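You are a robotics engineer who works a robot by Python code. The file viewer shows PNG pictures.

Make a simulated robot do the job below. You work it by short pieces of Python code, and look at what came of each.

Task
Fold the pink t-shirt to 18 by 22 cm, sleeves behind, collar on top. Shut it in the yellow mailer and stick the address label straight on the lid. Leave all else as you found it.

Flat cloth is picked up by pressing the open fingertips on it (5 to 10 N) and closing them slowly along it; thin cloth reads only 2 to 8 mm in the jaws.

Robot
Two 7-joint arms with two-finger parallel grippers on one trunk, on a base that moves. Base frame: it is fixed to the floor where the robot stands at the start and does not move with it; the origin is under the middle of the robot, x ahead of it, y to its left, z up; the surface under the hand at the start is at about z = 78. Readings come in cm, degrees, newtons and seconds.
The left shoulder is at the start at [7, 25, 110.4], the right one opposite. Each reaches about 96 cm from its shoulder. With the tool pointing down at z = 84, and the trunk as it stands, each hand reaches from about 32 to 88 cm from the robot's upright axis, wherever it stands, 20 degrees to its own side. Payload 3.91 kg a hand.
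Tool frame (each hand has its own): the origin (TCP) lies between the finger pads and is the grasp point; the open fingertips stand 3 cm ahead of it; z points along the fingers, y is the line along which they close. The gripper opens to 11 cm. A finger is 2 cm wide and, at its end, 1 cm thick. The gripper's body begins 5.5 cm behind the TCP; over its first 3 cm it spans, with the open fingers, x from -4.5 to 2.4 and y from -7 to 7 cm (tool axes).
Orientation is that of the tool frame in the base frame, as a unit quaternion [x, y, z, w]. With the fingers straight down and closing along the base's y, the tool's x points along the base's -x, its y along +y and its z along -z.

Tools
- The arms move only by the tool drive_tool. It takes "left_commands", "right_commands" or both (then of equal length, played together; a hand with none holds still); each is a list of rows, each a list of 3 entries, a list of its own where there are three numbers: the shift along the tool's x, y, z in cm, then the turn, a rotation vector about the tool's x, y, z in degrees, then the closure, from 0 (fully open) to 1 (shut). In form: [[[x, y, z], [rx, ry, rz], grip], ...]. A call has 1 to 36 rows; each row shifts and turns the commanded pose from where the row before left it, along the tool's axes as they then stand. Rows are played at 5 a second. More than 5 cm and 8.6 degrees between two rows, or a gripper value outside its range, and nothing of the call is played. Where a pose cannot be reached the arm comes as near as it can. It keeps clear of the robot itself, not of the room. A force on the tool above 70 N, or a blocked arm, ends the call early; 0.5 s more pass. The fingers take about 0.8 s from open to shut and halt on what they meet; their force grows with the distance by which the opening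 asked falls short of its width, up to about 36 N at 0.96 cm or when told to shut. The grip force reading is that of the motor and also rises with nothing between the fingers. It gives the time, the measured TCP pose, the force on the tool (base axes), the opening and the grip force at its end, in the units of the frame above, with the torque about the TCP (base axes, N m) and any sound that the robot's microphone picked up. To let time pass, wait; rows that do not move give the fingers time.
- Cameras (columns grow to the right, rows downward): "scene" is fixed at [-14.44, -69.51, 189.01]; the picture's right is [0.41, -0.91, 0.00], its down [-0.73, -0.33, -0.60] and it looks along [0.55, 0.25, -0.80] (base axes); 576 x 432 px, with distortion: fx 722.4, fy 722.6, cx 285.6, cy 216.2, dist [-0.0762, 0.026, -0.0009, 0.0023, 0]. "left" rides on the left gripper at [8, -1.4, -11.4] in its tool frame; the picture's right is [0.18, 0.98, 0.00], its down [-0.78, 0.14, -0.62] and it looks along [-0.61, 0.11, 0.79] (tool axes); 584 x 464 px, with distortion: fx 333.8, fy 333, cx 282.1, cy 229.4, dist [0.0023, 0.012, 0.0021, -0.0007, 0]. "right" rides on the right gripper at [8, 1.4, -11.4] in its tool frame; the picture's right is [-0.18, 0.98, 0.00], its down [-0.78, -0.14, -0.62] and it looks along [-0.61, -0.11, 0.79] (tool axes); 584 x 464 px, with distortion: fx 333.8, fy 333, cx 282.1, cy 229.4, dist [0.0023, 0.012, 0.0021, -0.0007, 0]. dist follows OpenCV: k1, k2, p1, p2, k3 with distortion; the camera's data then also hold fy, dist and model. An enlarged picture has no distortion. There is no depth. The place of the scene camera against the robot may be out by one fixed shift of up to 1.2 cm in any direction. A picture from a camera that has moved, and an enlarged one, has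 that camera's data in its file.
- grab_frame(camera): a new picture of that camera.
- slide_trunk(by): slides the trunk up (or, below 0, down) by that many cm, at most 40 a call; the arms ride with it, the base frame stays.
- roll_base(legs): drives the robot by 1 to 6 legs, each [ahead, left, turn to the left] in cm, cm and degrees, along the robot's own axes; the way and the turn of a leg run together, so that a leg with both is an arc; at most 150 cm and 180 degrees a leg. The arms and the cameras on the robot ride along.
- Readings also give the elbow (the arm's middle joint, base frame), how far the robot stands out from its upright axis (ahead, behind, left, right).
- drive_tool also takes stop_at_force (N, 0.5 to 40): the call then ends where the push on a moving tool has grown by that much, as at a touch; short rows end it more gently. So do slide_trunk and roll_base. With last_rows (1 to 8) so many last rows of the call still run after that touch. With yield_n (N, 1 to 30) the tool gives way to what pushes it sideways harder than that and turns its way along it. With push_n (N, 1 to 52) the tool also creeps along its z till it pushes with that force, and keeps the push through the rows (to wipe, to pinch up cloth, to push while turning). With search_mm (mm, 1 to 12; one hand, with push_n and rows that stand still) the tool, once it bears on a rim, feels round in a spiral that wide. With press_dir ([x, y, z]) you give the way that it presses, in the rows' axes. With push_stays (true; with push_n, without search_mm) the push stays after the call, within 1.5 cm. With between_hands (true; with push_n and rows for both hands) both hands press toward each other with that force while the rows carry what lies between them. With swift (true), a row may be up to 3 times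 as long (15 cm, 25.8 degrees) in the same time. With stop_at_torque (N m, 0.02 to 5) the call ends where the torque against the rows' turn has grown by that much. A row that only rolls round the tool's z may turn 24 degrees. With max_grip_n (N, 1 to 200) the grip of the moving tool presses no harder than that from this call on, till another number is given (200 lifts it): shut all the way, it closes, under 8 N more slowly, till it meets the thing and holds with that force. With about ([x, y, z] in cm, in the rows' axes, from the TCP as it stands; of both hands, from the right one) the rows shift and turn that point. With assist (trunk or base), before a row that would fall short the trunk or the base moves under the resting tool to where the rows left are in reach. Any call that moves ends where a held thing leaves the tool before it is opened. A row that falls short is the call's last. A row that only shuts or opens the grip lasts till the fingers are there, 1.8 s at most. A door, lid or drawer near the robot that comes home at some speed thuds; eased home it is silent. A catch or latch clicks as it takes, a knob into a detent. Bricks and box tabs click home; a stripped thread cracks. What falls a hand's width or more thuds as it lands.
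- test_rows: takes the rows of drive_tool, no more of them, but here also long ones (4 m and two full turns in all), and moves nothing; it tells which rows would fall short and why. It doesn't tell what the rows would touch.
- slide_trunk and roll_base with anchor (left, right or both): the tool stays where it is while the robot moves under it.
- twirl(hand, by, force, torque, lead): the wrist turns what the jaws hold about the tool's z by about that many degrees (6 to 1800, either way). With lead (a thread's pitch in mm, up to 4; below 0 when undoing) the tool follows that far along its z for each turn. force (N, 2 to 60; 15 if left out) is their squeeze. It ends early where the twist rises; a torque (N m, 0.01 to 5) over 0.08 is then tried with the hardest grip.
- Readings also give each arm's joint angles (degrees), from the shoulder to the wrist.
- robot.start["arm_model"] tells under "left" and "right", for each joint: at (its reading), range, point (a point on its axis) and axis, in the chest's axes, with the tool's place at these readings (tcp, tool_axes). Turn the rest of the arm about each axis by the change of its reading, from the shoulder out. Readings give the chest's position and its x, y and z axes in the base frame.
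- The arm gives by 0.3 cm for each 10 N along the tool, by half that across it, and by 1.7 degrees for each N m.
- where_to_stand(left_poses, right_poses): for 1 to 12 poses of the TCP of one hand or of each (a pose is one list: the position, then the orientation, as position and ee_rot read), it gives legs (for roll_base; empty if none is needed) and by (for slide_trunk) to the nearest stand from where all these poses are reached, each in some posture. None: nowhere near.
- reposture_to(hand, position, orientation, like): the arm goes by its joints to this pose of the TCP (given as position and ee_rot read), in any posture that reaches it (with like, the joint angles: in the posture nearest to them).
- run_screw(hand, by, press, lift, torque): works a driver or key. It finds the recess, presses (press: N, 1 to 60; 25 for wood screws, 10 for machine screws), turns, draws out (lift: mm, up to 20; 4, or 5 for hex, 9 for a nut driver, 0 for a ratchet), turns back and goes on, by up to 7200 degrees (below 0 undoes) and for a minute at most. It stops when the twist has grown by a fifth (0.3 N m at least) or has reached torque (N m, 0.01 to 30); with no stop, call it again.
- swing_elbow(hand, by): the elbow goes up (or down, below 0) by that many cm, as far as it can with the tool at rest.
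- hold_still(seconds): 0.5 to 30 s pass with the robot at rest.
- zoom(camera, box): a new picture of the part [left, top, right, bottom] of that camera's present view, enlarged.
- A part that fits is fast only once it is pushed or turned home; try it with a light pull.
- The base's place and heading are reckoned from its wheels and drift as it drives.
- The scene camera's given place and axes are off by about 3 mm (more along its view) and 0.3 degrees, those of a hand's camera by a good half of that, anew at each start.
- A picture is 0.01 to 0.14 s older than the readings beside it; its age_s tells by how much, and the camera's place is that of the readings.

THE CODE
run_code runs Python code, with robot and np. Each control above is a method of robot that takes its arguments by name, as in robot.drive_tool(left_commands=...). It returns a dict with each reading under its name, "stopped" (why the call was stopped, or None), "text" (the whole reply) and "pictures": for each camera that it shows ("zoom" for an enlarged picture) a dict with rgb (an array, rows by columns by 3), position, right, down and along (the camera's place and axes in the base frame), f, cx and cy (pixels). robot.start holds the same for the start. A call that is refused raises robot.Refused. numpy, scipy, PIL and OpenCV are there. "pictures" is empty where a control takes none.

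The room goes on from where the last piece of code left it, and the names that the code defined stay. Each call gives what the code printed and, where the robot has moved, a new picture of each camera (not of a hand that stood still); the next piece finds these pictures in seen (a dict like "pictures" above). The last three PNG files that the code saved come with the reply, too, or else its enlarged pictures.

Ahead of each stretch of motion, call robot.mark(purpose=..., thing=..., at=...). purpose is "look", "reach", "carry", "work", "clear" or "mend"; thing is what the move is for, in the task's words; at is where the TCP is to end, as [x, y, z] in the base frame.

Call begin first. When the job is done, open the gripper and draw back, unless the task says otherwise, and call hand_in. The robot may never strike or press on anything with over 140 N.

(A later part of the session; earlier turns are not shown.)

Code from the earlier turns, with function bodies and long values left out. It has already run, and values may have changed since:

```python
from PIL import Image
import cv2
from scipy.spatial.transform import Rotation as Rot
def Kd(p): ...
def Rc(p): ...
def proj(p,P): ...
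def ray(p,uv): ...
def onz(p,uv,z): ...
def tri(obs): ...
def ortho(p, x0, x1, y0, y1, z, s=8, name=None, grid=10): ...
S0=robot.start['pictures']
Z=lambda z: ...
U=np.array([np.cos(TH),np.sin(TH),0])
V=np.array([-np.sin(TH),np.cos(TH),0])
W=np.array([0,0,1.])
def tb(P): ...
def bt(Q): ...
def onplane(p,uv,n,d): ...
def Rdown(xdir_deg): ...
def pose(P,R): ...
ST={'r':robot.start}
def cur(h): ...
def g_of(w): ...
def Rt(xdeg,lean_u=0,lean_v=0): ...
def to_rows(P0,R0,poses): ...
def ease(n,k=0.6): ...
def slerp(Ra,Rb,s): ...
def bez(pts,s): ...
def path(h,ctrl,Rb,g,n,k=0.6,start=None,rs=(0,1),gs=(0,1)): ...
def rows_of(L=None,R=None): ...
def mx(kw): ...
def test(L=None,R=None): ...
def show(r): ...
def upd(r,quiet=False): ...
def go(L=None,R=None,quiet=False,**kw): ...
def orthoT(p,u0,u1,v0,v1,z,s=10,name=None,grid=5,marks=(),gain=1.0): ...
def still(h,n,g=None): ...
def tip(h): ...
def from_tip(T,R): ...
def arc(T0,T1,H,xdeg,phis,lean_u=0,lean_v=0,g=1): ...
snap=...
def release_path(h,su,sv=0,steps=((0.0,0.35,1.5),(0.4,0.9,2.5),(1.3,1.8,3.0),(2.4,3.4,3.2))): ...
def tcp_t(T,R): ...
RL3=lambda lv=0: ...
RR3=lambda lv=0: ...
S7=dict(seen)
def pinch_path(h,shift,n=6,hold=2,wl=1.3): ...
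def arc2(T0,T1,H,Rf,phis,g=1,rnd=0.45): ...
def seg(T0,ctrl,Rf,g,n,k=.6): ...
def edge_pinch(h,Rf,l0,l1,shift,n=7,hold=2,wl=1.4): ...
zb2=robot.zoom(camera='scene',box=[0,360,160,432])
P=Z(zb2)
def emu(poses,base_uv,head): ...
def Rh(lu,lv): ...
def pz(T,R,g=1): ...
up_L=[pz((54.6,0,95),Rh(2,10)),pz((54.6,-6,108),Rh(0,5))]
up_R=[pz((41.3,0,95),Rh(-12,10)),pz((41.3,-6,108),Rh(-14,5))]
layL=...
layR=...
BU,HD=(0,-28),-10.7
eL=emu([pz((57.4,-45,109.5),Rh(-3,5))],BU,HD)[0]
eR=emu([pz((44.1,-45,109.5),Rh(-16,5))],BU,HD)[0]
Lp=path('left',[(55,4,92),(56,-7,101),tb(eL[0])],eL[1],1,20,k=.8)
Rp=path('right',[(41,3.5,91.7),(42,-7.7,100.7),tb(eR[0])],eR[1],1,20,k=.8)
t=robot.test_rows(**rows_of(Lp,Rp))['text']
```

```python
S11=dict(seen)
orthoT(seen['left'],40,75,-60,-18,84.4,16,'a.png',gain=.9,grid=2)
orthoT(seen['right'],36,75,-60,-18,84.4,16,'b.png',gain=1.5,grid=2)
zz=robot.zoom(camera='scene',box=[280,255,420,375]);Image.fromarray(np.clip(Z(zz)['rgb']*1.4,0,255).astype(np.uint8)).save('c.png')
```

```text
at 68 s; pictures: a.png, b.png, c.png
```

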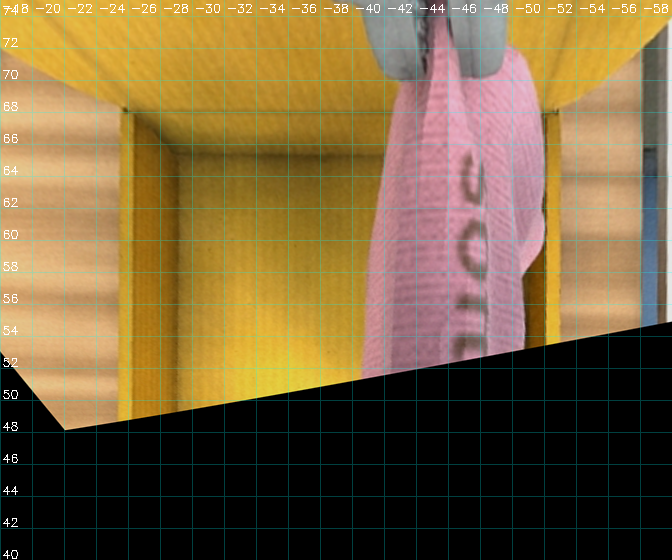

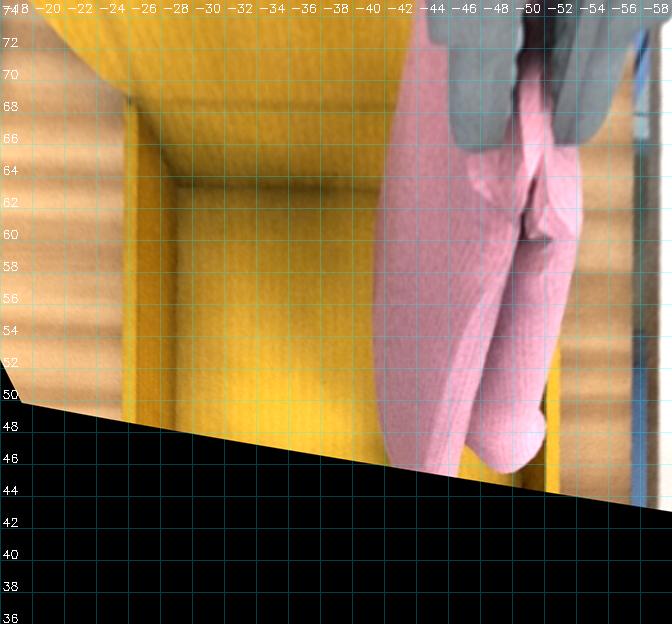

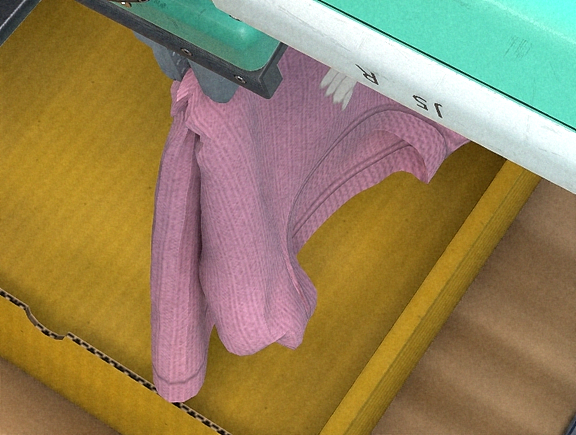

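```python
camL=dict(position=np.array([8,-1.4,-11.4]),right=[0.18,0.98,0.0],down=[-0.78,0.14,-0.62],along=[-0.61,0.11,0.79],f=333.8,fy=333,cx=282.1,cy=229.4,dist=S0['left']['dist'])
Pl,Rl=cur('left');pl=seen['left']
for k in('right','down','along'): camL[k]=Rl.T@np.array(pl[k])
camL['position']=Rl.T@(np.array(pl['position'])-Pl);print(camL['position'])
print(onplane(camL,[(241,157),(222,157),(215,183),(203,185),(190,222),(177,254),(222,265),(330,172),(342,177),(345,205),(356,208),(382,283),(345,281)],np.array([1,0,0]),1.0))
Pz=Z(zz)
for nm,uv,vv in(('hem near',(175,400),-45),('hem near',(175,400),-44),('shoulder near',(250,352),-48),('neck near',(297,348),-48.5),('neck far',(429,182),-48.5),('tip R',(195,95),-45.6)):
    print(nm,tb(onplane(Pz,[uv],V,vv)))
print(tip('left'),tip('right'))
```

```text
[  8.11  -1.49 -11.37]
[[ 1.   -2.13  2.93]
 [ 1.   -2.97  2.63]
 [ 1.   -2.92  0.3 ]
 [ 1.   -3.34  0.01]
 [ 1.   -3.33 -2.41]
 [ 1.   -3.37 -4.01]
 [ 1.   -2.01 -4.23]
 [ 1.    2.13  2.87]
 [ 1.    2.68  2.56]
 [ 1.    2.45  0.12]
 [ 1.    2.9   0.02]
 [ 1.    2.99 -4.14]
 [ 1.    1.76 -4.26]]
hem near [[ 45.59 -45.    76.98]]
hem near [[ 47.4  -44.    72.67]]
shoulder near [[ 46.66 -48.    83.63]]
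neck near [[ 50.59 -48.5   78.15]]
neck far [[ 63.57 -48.5   75.2 ]]
tip R [[ 44.09 -45.6  106.28]]
[ 57.5  -45.52 109.08] [ 44.07 -45.32 109.31]
at 68 s; pictures: none, as the robot has not moved
```

```python
def spline_tips(T0,way,n,k=.5):
    from scipy.interpolate import PchipInterpolator
    P=np.array([T0]+way,float);d=np.r_[0,np.cumsum(np.linalg.norm(np.diff(P,axis=0),axis=1))]
    f=PchipInterpolator(d/d[-1],P,axis=0);return [(s,f(s)) for s in ease(n,k)]
TL,TR=tip('left'),tip('right')
wl=[(59.8,-46.0,106),(61.1,-47.0,102.8),(61.2,-49.6,100.6),(61.2,-48.8,98.0),(61.2,-43.5,92.0),(61.2,-38,86.6)]
wr=[(a-13.3,b+0.1,c) for a,b,c in wl]
RLa,RRa=cur('left')[1],cur('right')[1]
Lp=[pz(T,slerp(RLa,Rh(-3,14),max(0,(s-.3)/.7))) for s,T in spline_tips(TL,wl,22)]
Rp=[pz(T,slerp(RRa,Rh(-16,14),max(0,(s-.3)/.7))) for s,T in spline_tips(TR,wr,22)]
t=robot.test_rows(**rows_of(Lp,Rp))['text'];print(t,mx(rows_of(Lp,Rp)))
if t.startswith('every'):
    robot.mark(purpose='carry',thing='pink t-shirt, into the yellow mailer',at=[float(a) for a in bt((61.2,-29.5,82.5))])
    r=go(Lp,Rp)
    orthoT(snap('scene'),38,72,-58,-22,78.8,18,'a.png',gain=1.4,grid=2)
    orthoT(snap('left'),38,72,-58,-22,78.8,18,'b.png',gain=.9,grid=2)
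    orthoT(snap('right'),38,72,-58,-22,78.8,18,'c.png',gain=1.5,grid=2);
```

```text
every row is in reach {'left_commands': (np.float64(1.82), np.float64(0.76), 22), 'right_commands': (np.float64(1.81), np.float64(0.74), 22)}
left uvz [ 61.01 -37.42  89.54] x [-1.   -0.01 -0.05] z [ 0.05 -0.24 -0.97] F [-0.69 -0.13  0.  ] w 0.56 gf 26.1 
   j [77.8, 9.5, -94.0, 79.9, -99.5, 68.0, -108.3] elb [ 46.25   1.32 113.69]
right uvz [ 47.08 -37.43  89.43] x [-0.96 -0.06 -0.27] z [ 0.28 -0.23 -0.93] F [ 0.08  0.12 -0.1 ] w 0.7 gf 10.0 
   j [90.8, 22.4, -115.9, 119.5, -116.7, 84.1, -78.9] elb [ 44.91 -66.94 121.9 ]
t 74.2 stopped None base [-5.28, -27.73, -10.8] chest [-4.44, -27.97, 122.23]
  >> ["left joints allow a turn about the tool's z of: [60.0, -310.0]", "right joints allow a turn about the tool's z of: [270.0, -100.0]"]
at 74 s; pictures: scene, right, left, a.png, b.png, c.png
```

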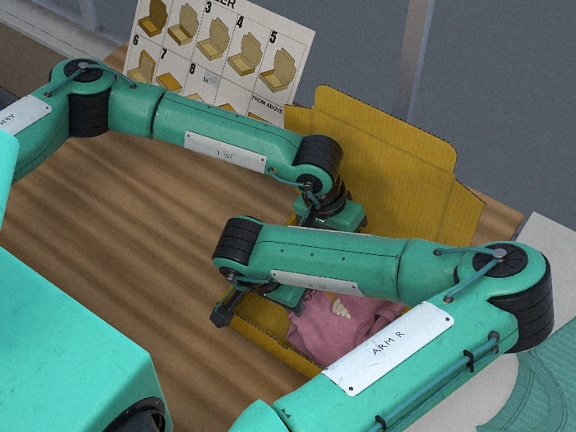

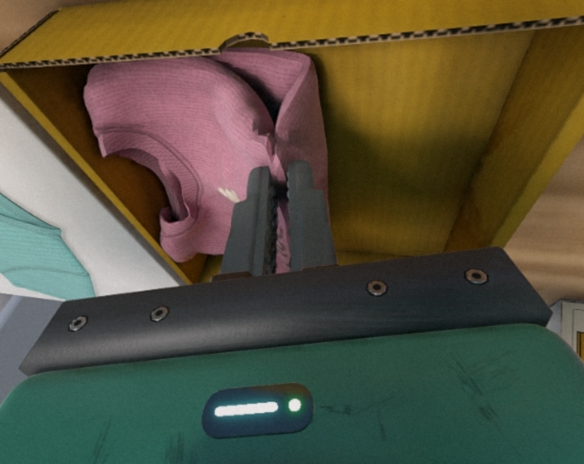

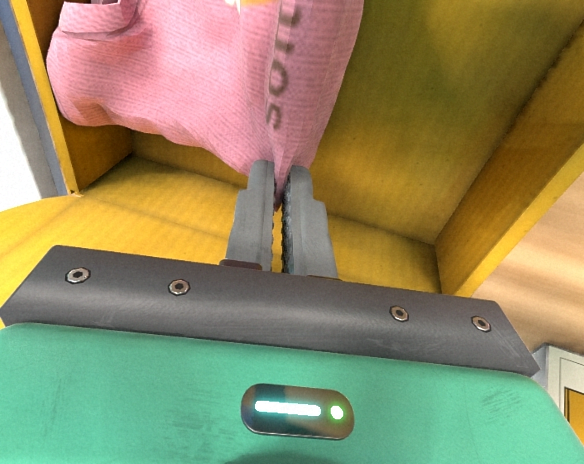

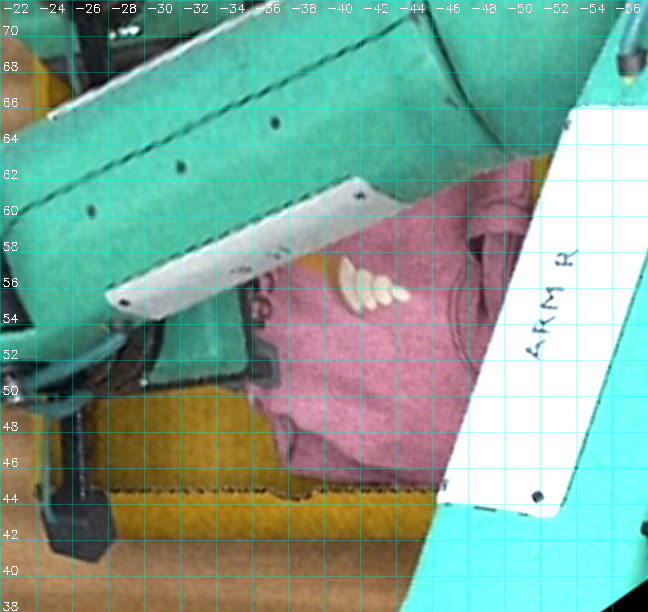

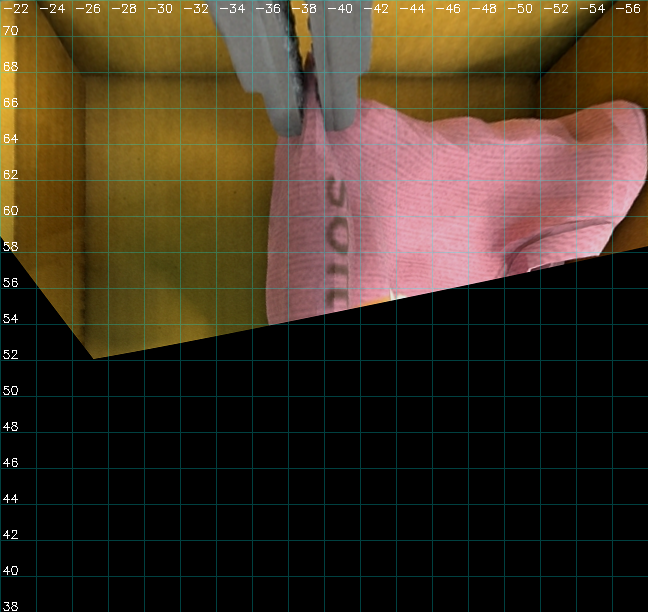

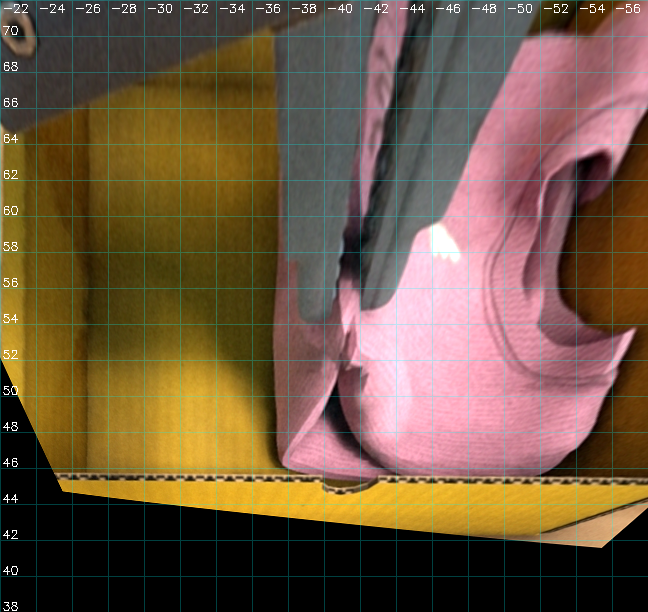

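```python
TL,TR=tip('left'),tip('right')
wl=[(61.2,-33,83.6),(61.2,-30.2,81.3),(61.2,-29.9,79.9)]
wr=[(a-13.3,b+0.1,c-0.1) for a,b,c in wl]
Lp=[pz(T,Rh(-3,14)) for s,T in spline_tips(TL,wl,9)]
Rp=[pz(T,Rh(-16,14)) for s,T in spline_tips(TR,wr,9)]
t=robot.test_rows(**rows_of(Lp,Rp))['text'];print(t,mx(rows_of(Lp,Rp)))
if t.startswith('every'):
    r=go(Lp,Rp)
    orthoT(snap('scene'),38,72,-58,-22,79,18,'a.png',gain=1.4,grid=2)
    orthoT(snap('left'),38,72,-58,-22,79,18,'b.png',gain=.9,grid=2)
    orthoT(snap('right'),38,72,-58,-22,79,18,'c.png',gain=1.5,grid=2);
```

```text
every row is in reach {'left_commands': (np.float64(1.63), np.float64(0.2), 9), 'right_commands': (np.float64(1.65), np.float64(0.47), 9)}
left uvz [ 61.08 -29.03  82.89] x [-1.   -0.01 -0.05] z [ 0.06 -0.25 -0.97] F [-1.01  0.52  3.  ] w 0.58 gf 27.4 
   j [72.8, 19.2, -96.4, 83.7, -102.6, 62.1, -113.2] elb [ 44.     7.92 110.7 ]
right uvz [ 47.07 -29.08  82.6 ] x [-0.96 -0.07 -0.26] z [ 0.27 -0.23 -0.93] F [0.42 0.49 0.5 ] w 0.7 gf 10.6 
   j [82.6, 9.0, -116.7, 106.0, -118.8, 82.9, -76.8] elb [ 46.54 -57.86 116.2 ]
t 76.9 stopped None base [-5.28, -27.73, -10.8] chest [-4.45, -27.85, 122.23]
  >> ["left joints allow a turn about the tool's z of: [60.0, -320.0]", "right joints allow a turn about the tool's z of: [280.0, -100.0]"]
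at 77 s; pictures: scene, right, left, a.png, b.png, c.png
```

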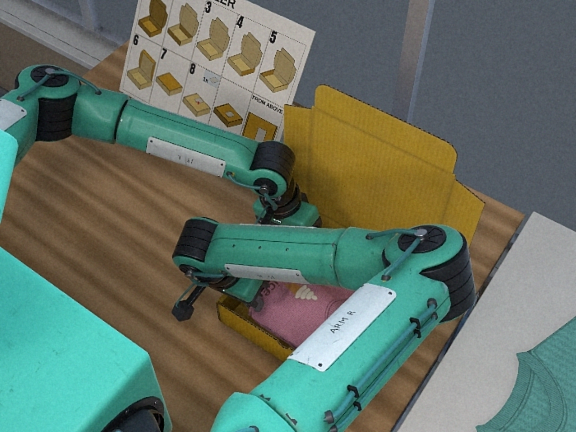

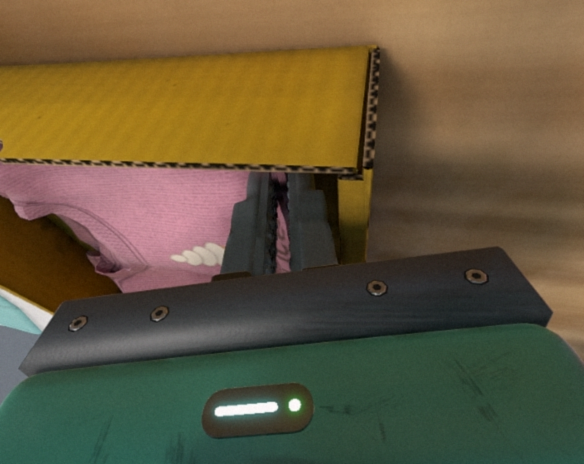

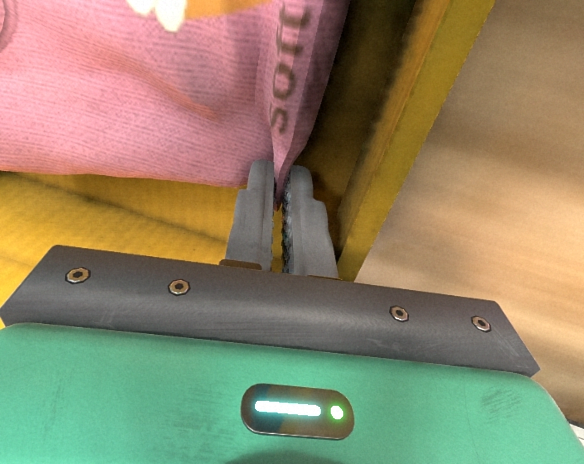

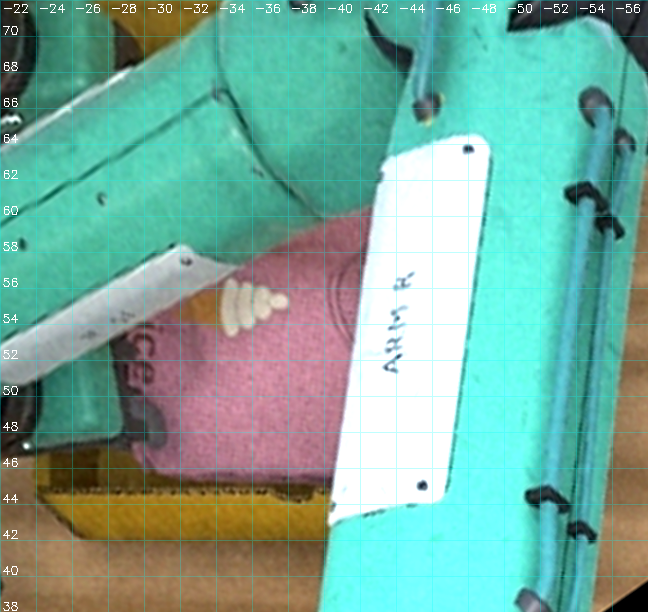

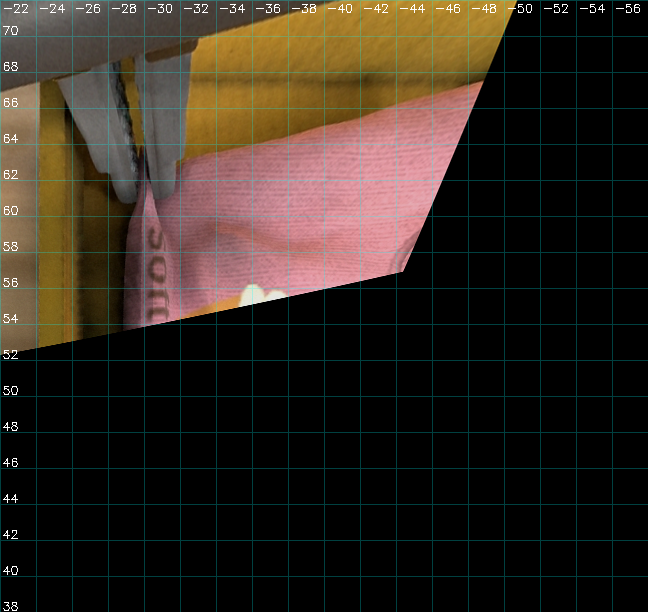

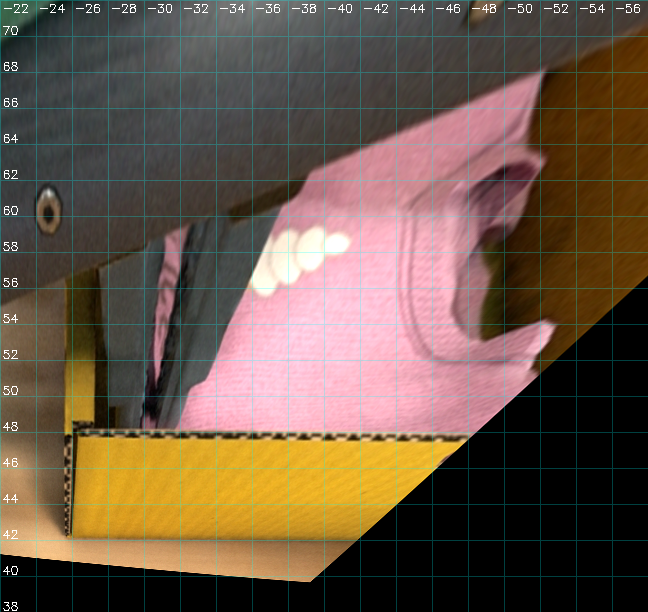

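```python
S12=dict(seen)
q1=robot.zoom(camera='right',box=[0,150,240,330]);Image.fromarray(np.clip(Z(q1)['rgb']*1.5,0,255).astype(np.uint8)).save('a.png')
q2=robot.zoom(camera='left',box=[0,0,290,230]);Image.fromarray(Z(q2)['rgb']).save('b.png')
q3=robot.zoom(camera='scene',box=[235,265,365,362]);Image.fromarray(np.clip(Z(q3)['rgb']*1.5,0,255).astype(np.uint8)).save('c.png')
```

```text
at 77 s; pictures: a.png, b.png, c.png
```

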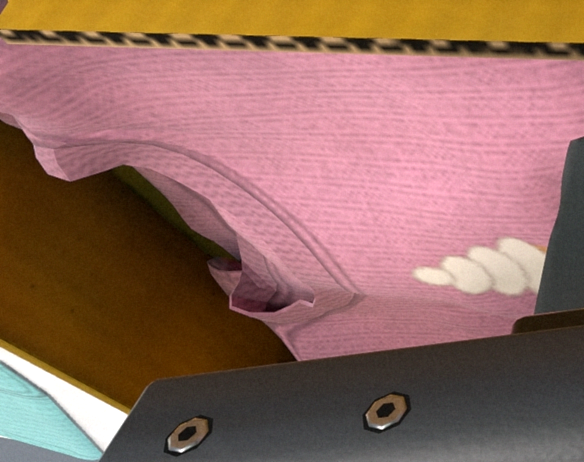

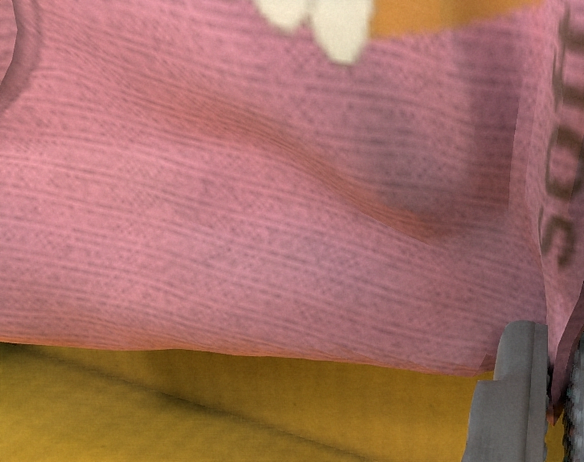

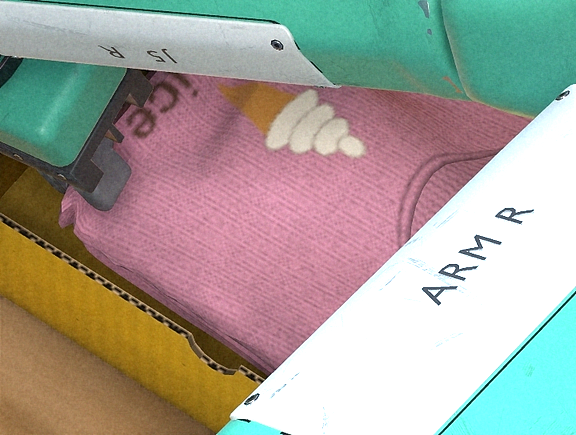

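```python
def shifted(p,duvz):
    q=dict(p);q['position']=np.array(p['position'])+bt(duvz);return q
SOFF=(0.15,0.85,0)
def T3(*obs):
    X,e=tri(obs);return tb(X).round(2),np.round(e,2)
print('cream tip',T3((Z(q1),(414,274)),(shifted(Z(q3),SOFF),(364,153))))
print('cream corner L/scene',T3((Z(q2),(345,62)),(shifted(Z(q3),SOFF),(313,91))))
for z in (79,80,81,82,83): print(z,tb(onz(Z(q1),[(68,180),(207,259),(298,358),(210,200)],z)).tolist(), tb(onz(Z(q2),[(0,343),(250,355)],z)).round(1).tolist())
```

```text
cream tip (array([ 54.06, -38.13,  81.42]), array([0.1, 0.1]))
cream corner L/scene (array([ 55.6 , -34.75,  81.07]), array([0.06, 0.06]))
79 [[54.15787498320084, -52.21576145381627, 79.0], [58.8046496941064, -50.189163484259105, 79.0], [67.70913897025285, -51.912345979709706, 79.0], [54.74150529198626, -46.9571830037324, 79.0]] [[67.6, -49.0, 79.0], [64.8, -39.3, 79.0]]
80 [[52.639747709606816, -49.94941746450111, 80.0], [56.8900399366467, -48.09573741043518, 80.0], [65.03476050322435, -49.67189068272447, 80.0], [53.173580210475386, -45.13952318251314, 80.0]] [[66.6, -47.6, 80.0], [64.0, -38.6, 80.0]]
81 [[51.12162043601278, -47.68307347518596, 81.0], [54.975430179187015, -46.00231133661124, 81.0], [62.36038203619586, -47.43143538573921, 81.0], [51.605655128964514, -43.32186336129388, 81.0]] [[65.6, -46.2, 81.0], [63.1, -37.8, 81.0]]
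82 [[49.60349316241875, -45.416729485870796, 82.0], [53.06082042172732, -43.9088852627873, 82.0], [59.68600356916734, -45.190980088753975, 82.0], [50.03773004745363, -41.504203540074606, 82.0]] [[64.5, -44.8, 82.0], [62.3, -37.0, 82.0]]
83 [[48.08536588882472, -43.150385496555636, 83.0], [51.14621066426763, -41.81545918896337, 83.0], [57.01162510213885, -42.95052479176872, 83.0], [48.469804965942764, -39.68654371885535, 83.0]] [[63.5, -43.3, 83.0], [61.5, -36.2, 83.0]]
at 77 s; pictures: none, as the robot has not moved
```

```python
def rel2(h,w=(1.4,2.2,2.4,2.4),dv=(-0.25,-0.5,-0.3,0.2),dz=(0.15,0.7,2.0,4.0)):
    T=tip(h);R=cur(h)[1]
    return [(from_tip(T+np.array([0,a,b]),R),R,g_of(c)) for a,b,c in zip(dv,dz,w)]
Lp=rel2('left');Rp=rel2('right')
Lp+=path('left',[(60,-27.5,95),(57,-27,102)],Rt(200,-3),g_of(3),9,start=Lp[-1],k=.6,rs=(.3,1))
Rp+=path('right',[(45,-28,96),(46,-37,100),(50,-43,102)],Rt(165,-3),g_of(3),9,start=Rp[-1],k=.6,rs=(.3,1))
t=robot.test_rows(**rows_of(Lp,Rp))['text'];print(t,mx(rows_of(Lp,Rp)))
if t.startswith('every'):
    robot.mark(purpose='clear',thing='pink t-shirt in the mailer',at=[float(a) for a in Lp[-1][0]])
    r=go(Lp,Rp)
    orthoT(snap('scene'),38,72,-58,-22,80,18,'a.png',gain=1.4,grid=2)
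    orthoT(snap('left'),38,72,-58,-22,80,18,'b.png',gain=.9,grid=2)
    orthoT(snap('right'),38,72,-58,-22,80,18,'c.png',gain=1.5,grid=2);
```

```text
every row is in reach {'left_commands': (np.float64(2.34), np.float64(5.07), 13), 'right_commands': (np.float64(3.39), np.float64(5.46), 13)}
left uvz [ 57.02 -27.17 101.92] x [-0.94 -0.34 -0.05] z [ 0.05  0.01 -1.  ] F [-0.16 -0.23  0.1 ] w 3.08 gf 0.1 
   j [90.5, 20.0, -92.1, 97.5, -92.9, 87.7, -82.6] elb [ 45.64   8.41 122.41]
right uvz [ 50.   -43.13 101.96] x [-0.97  0.26 -0.06] z [ 0.06 -0.   -1.  ] F [-0.16 -0.23 -0.1 ] w 2.83 gf 0.1 
   j [96.8, 41.6, -99.4, 119.4, -91.4, 82.6, -87.7] elb [ 38.21 -78.47 125.52]
t 80.1 stopped None base [-5.28, -27.73, -10.8] chest [-4.46, -27.95, 122.08]
  >> ["left joints allow a turn about the tool's z of: [80.0, -250.0]", "right joints allow a turn about the tool's z of: [260.0, -80.0]"]
at 80 s; pictures: scene, right, left, a.png, b.png, c.png
```

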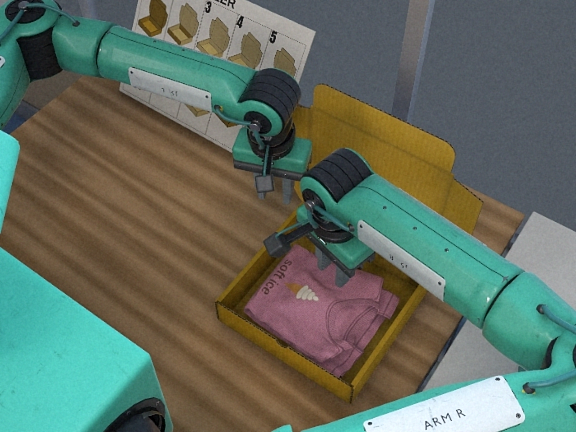

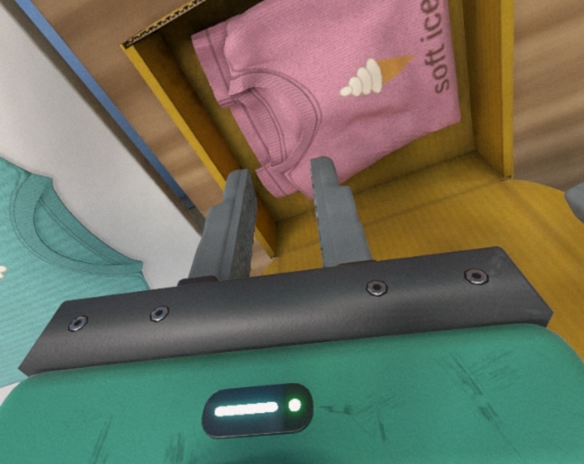

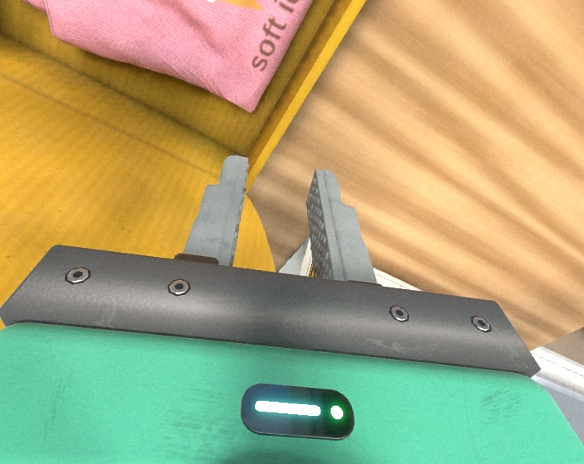

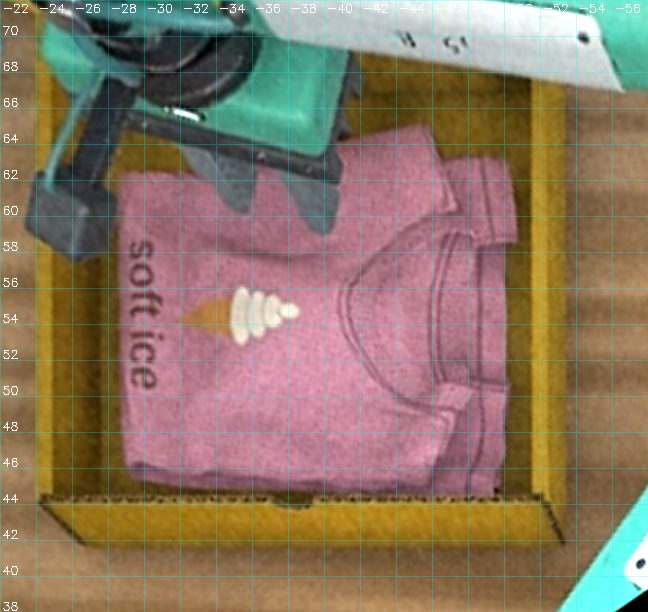

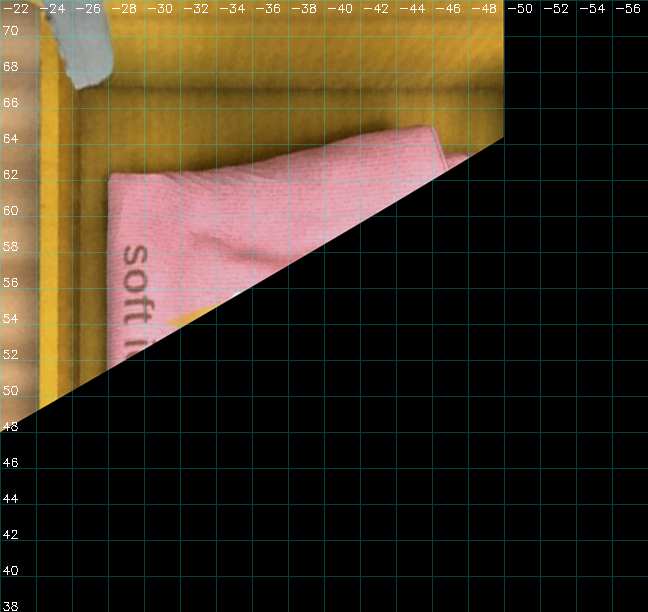

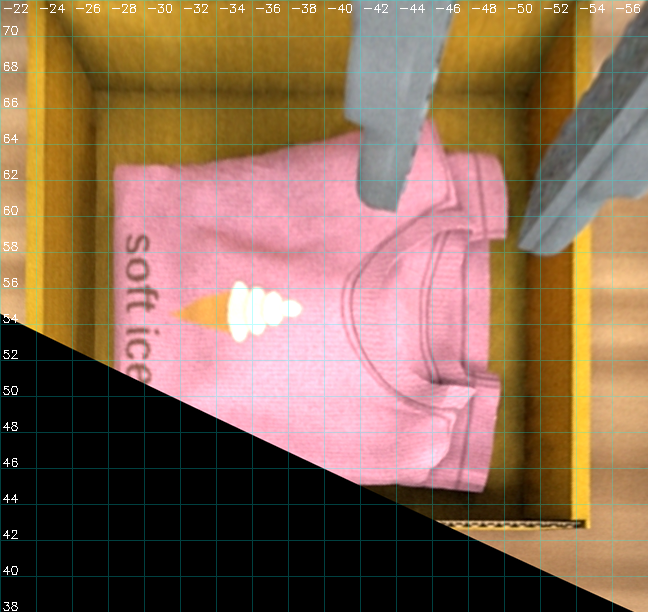

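```python
S13=dict(seen)
q1=robot.zoom(camera='right',box=[180,0,480,220]);Image.fromarray(np.clip(Z(q1)['rgb']*1.3,0,255).astype(np.uint8)).save('a.png')
q2=robot.zoom(camera='left',box=[0,0,180,140]);Image.fromarray(Z(q2)['rgb']).save('b.png')
q3=robot.zoom(camera='scene',box=[235,240,415,385]);Image.fromarray(np.clip(Z(q3)['rgb']*1.5,0,255).astype(np.uint8)).save('c.png')
```

```text
at 80 s; pictures: a.png, b.png, c.png
```

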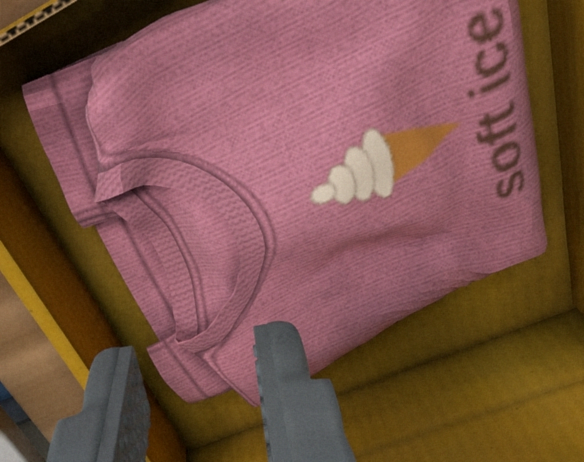

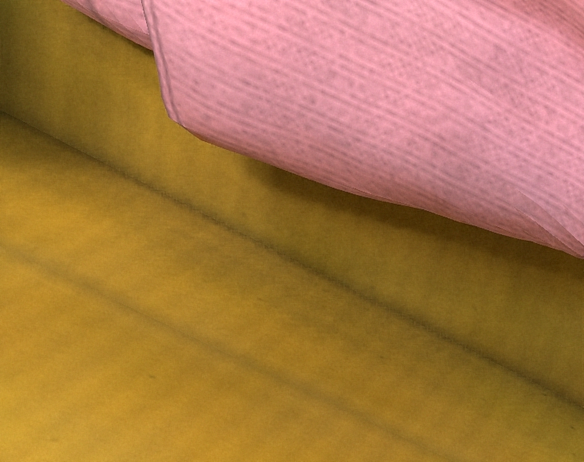

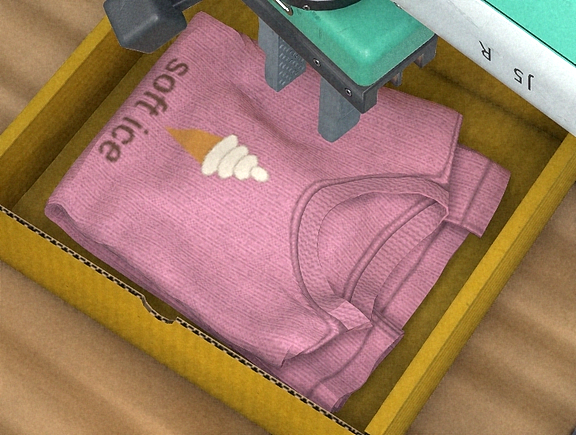

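```python
Sc=shifted(Z(q3),SOFF)
print('far shoulder',T3((Z(q2),(173,121)),(Sc,(461,113))))
print('far fold corner',T3((S13['left'],(253,111)),(Sc,(201,12))),T3((Z(q1),(546,252)),(Sc,(201,12))))
print('far hem',T3((Z(q1),(189,403)),(Sc,(511,174))))
print('near hem',T3((Z(q1),(23,85)),(Sc,(335,411))))
print('hem mid',T3((Z(q1),(77,224)),(Sc,(403,333))),T3((Z(q1),(148,348)),(Sc,(482,236))))
print('cream tip',T3((Z(q1),(311,198)),(Sc,(269,178))))
print('near shoulder',T3((Z(q1),(88,66)),(Sc,(281,364))))
print('neck near',T3((Z(q1),(97,199)),(Sc,(372,327))),'neck far',T3((Z(q1),(180,338)),(Sc,(447,213))))
print('near fold corner',tb(onz(Sc,[(45,208)],79.6)))
```

```text
far shoulder (array([ 64.2 , -45.24,  81.7 ]), array([0.02, 0.02]))
far fold corner (array([ 61.98, -28.13,  80.54]), array([0.12, 0.12])) (array([ 56.79, -31.71,  89.64]), array([0., 0.]))
far hem (array([ 63.15, -49.43,  80.32]), array([0.04, 0.04]))
near hem (array([ 44.8 , -48.81,  79.78]), array([0.1, 0.1]))
hem mid (array([ 50.76, -49.64,  80.5 ]), array([0.09, 0.09])) (array([ 58.89, -50.02,  79.83]), array([0.05, 0.05]))
cream tip (array([ 53.7 , -38.76,  82.67]), array([0.13, 0.13]))
near shoulder (array([ 45.04, -45.38,  81.28]), array([0.17, 0.17]))
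neck near (array([ 50.08, -48.07,  80.59]), array([0.13, 0.13])) neck far (array([ 58.56, -47.8 ,  80.81]), array([0.1, 0.1]))
near fold corner [[ 46.01 -28.26  79.6 ]]
at 80 s; pictures: none, as the robot has not moved
```

```python
orthoT(seen['left'],52,74,-44,-18,84.4,30,'a.png',gain=.9,grid=2)
orthoT(seen['right'],38,74,-58,-20,84.4,22,'b.png',gain=1.5,grid=2)
def wallT(p,u,v0,v1,z0,z1,s=20,name=None,gain=1.,grid=2):
    zs=z1-(np.arange(int((z1-z0)*s))+.5)/s; vs=v1-(np.arange(int((v1-v0)*s))+.5)/s
    Zg,Vg=np.meshgrid(zs,vs,indexing='ij')
    uv=proj(p,bt(np.stack([np.full_like(Zg,u),Vg,Zg],-1))).astype(np.float32)
    im=np.clip(cv2.remap(np.ascontiguousarray(p['rgb']),uv[...,0],uv[...,1],cv2.INTER_CUBIC)*gain,0,255).astype(np.uint8)
    ov=im.copy();gz=np.arange(np.ceil(z0/grid)*grid,z1+.01,grid);gv=np.arange(np.ceil(v0/grid)*grid,v1+.01,grid)
    for x in gz: r_=int((z1-x)*s);cv2.line(ov,(0,r_),(im.shape[1],r_),(0,255,255),1)
    for y in gv: c=int((v1-y)*s);cv2.line(ov,(c,0),(c,im.shape[0]),(0,255,255),1)
    im=cv2.addWeighted(im,.8,ov,.2,0)
    for x in gz: cv2.putText(im,'%g'%x,(2,int((z1-x)*s)-2),0,.4,(255,255,255),1)
    for y in gv: cv2.putText(im,'%g'%y,(int((v1-y)*s)+2,12),0,.4,(255,255,255),1)
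    if name: Image.fromarray(im).save(name)
    return im
wallT(shifted(S7['scene'],SOFF),68.15,-60,-18,80,118,20,'c.png',1.4);
```

```text
at 80 s; pictures: a.png, b.png, c.png
```

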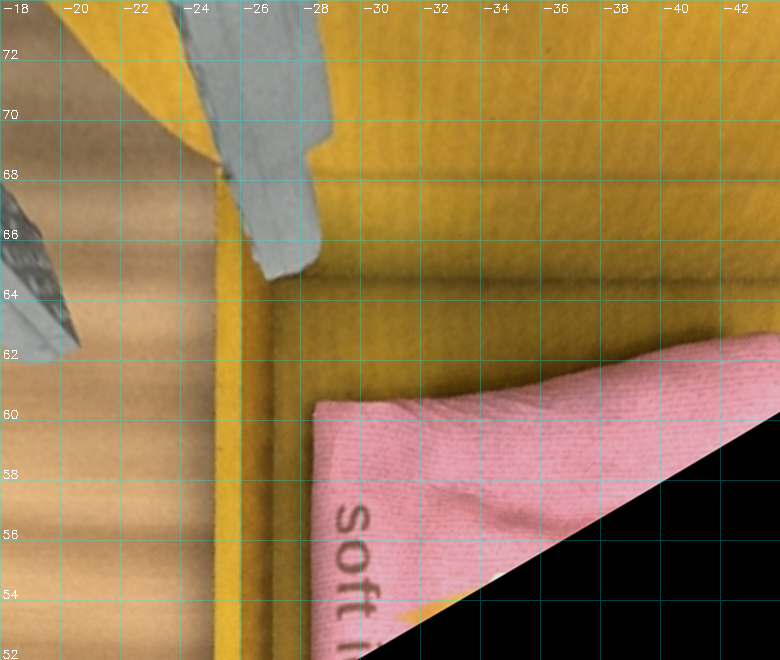

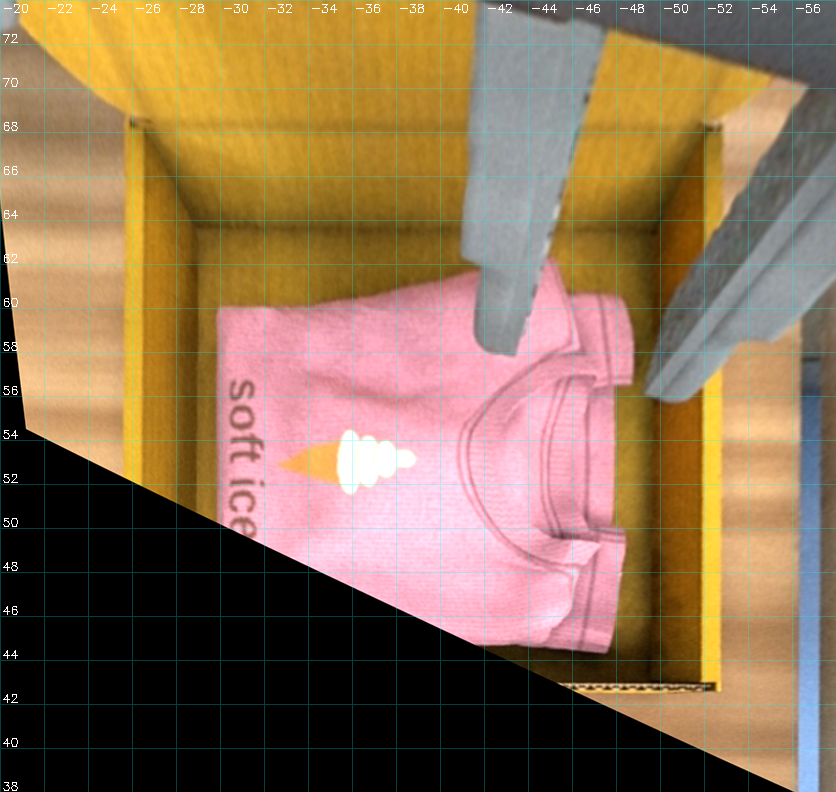

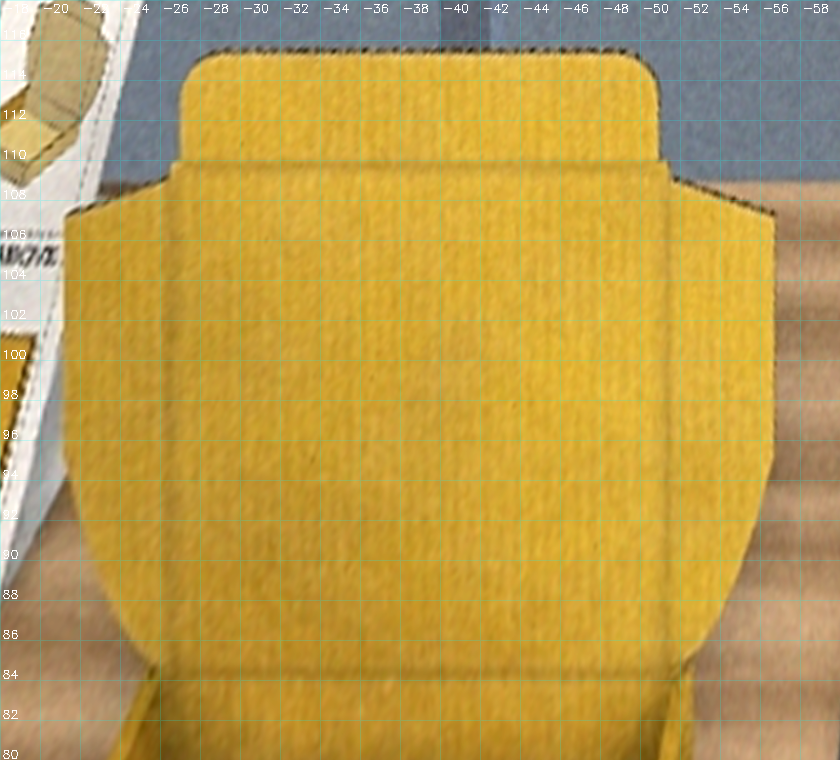

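```python
CRE={'left':np.array([68.2,-26.25]),'right':np.array([68.35,-51.7])};HZ=84.4
def flap_pose(h,phi,beta=0,r=3.4,z=105.2,lam=20,back=0,g=1):
    sg=1 if h=='left' else -1
    R=Rt(270 if sg>0 else 90,0,sg*lam)
    C=bt((*CRE[h],0));T=bt((CRE[h][0],CRE[h][1]+sg*r,z))-back*R[:,2]
    Q=Rot.from_rotvec(np.radians(sg*phi)*W).as_matrix();T=C+Q@(T-C);R=Q@R
    Hn=bt((*CRE[h],HZ));Q=Rot.from_rotvec(-np.radians(beta)*V).as_matrix();T=Hn+Q@(T-Hn);R=Q@R
    return (T-3*R[:,2],R,g)
hL=flap_pose('left',0,back=6.5,g=g_of(3));hR=flap_pose('right',0,back=6.5,g=g_of(3))
print(tb(hL[0]),tb(hR[0]))
Lp=path('left',[(56,-23,112),(60,-19.5,116),tb(hL[0])],hL[1],hL[2],15)
Rp=path('right',[(52,-52,110),(59,-58,116),tb(hR[0])],hR[1],hR[2],15)
test(Lp,Rp)
for lam in(20,):
  for ph_,be in(([0,30,60,90,105,112,118,125,132],[]),([0,30,60,95],[20,40,50,60,65])):
    Lq=[hL]+[flap_pose('left',p,lam=lam) for p in ph_]+[flap_pose('left',95,b,lam=lam) for b in be]
    Rq=[hR]+[flap_pose('right',p,lam=lam) for p in ph_]+[flap_pose('right',95,b,lam=lam) for b in be]
    test(Lq,Rq)
```

```text
[ 68.2  -19.6  114.13] [ 68.35 -58.35 114.13]
{'left_commands': (np.float64(1.89), np.float64(6.56), 15), 'right_commands': (np.float64(2.61), np.float64(6.97), 15)}
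every row is in reach
{'left_commands': (np.float64(18.2), np.float64(73.42), 10), 'right_commands': (np.float64(26.77), np.float64(78.01), 10)}
every row is in reach
{'left_commands': (np.float64(18.2), np.float64(73.42), 10), 'right_commands': (np.float64(26.77), np.float64(78.01), 10)}
left hand would fall short: row 10 (row 10: joint 3, 6 at its end (1 is at the shoulder); short by 1.9 cm and 5.0 degrees; another posture of the arm reaches the last pose; with assist the robot looks for a place from which the rows are in reach)
right hand would fall short: row 7, 8, 9, 10 (row 7: joint 5 at its end (1 is at the shoulder); short by 1.9 cm and 4.0 degrees; another posture of the arm reaches the last pose; with assist the robot looks for a place from which the rows are in reach)
at 80 s; pictures: scene
```

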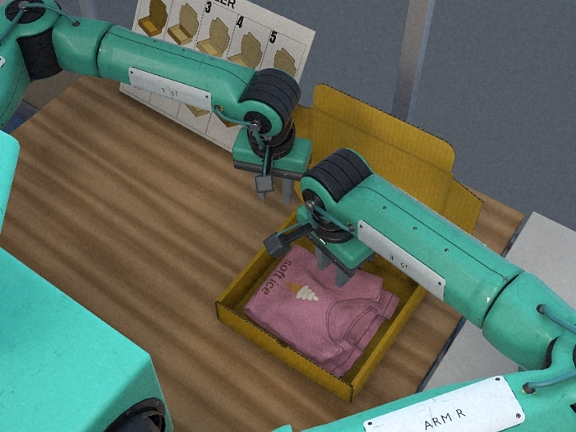

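```python
robot.mark(purpose='reach',thing="yellow mailer, the lid's side flaps",at=[float(a) for a in flap_pose('left',0)[0]])
r=go(Lp,Rp)
```

```text
left uvz [ 68.12 -19.57 114.1 ] x [-0.   -0.94  0.34] z [ 0.   -0.34 -0.94] F [-0.28 -0.15 -0.1 ] w 3.08 gf 0.0 
   j [93.9, 28.8, -81.1, 79.7, -76.4, 85.1, -37.8] elb [ 43.32  14.18 124.98]
right uvz [ 68.25 -58.33 114.11] x [0.01 0.94 0.35] z [-0.    0.35 -0.94] F [-0.32 -0.47  0.  ] w 2.83 gf 0.1 
   j [100.5, 47.9, -91.7, 78.2, -67.1, 86.8, -58.6] elb [ 35.07 -81.62 127.4 ]
t 84.2 stopped None base [-5.28, -27.73, -10.8] chest [-4.37, -28.01, 122.26]
  >> ["left joints allow a turn about the tool's z of: [130.0, -240.0]", "right joints allow a turn about the tool's z of: [250.0, -110.0]"]
at 84 s; pictures: scene, right, left
```

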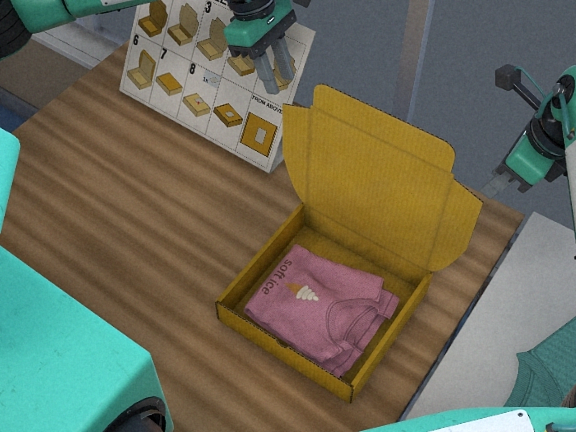

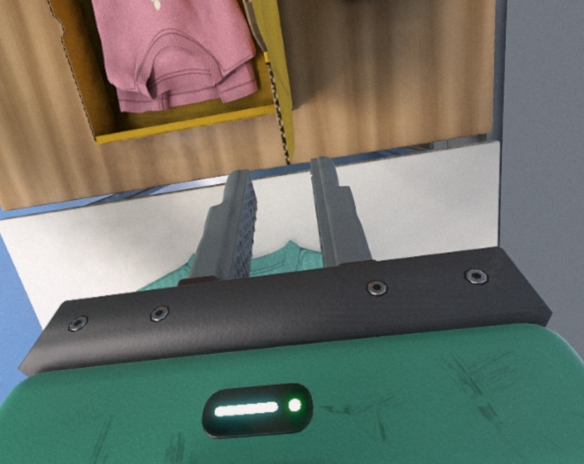

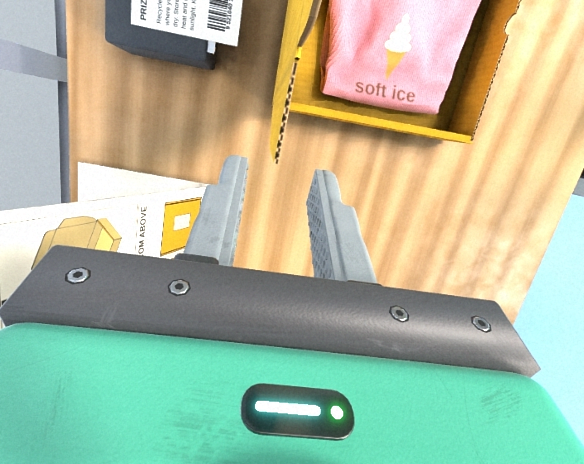

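```python
S14=dict(seen)
k1=robot.zoom(camera='left',box=[230,10,390,180])
k2=robot.zoom(camera='right',box=[200,10,360,180])
k3=robot.zoom(camera='left',box=[90,0,260,110])
print('L',tb(onz(seen['left'],[(277,162)],107.3)),tb(onz(seen['left'],[(297,60)],109.1)))
print('R',tb(onz(seen['right'],[(288,163)],107.3)),tb(onz(seen['right'],[(269,64)],109.1)))
```

```text
L [[ 68.12 -20.94 107.3 ]] [[ 68.07 -26.29 109.1 ]]
R [[ 68.46 -57.03 107.3 ]] [[ 68.47 -51.83 109.1 ]]
at 84 s; pictures: 140_zoom.png, 141_zoom.png, 142_zoom.png
```

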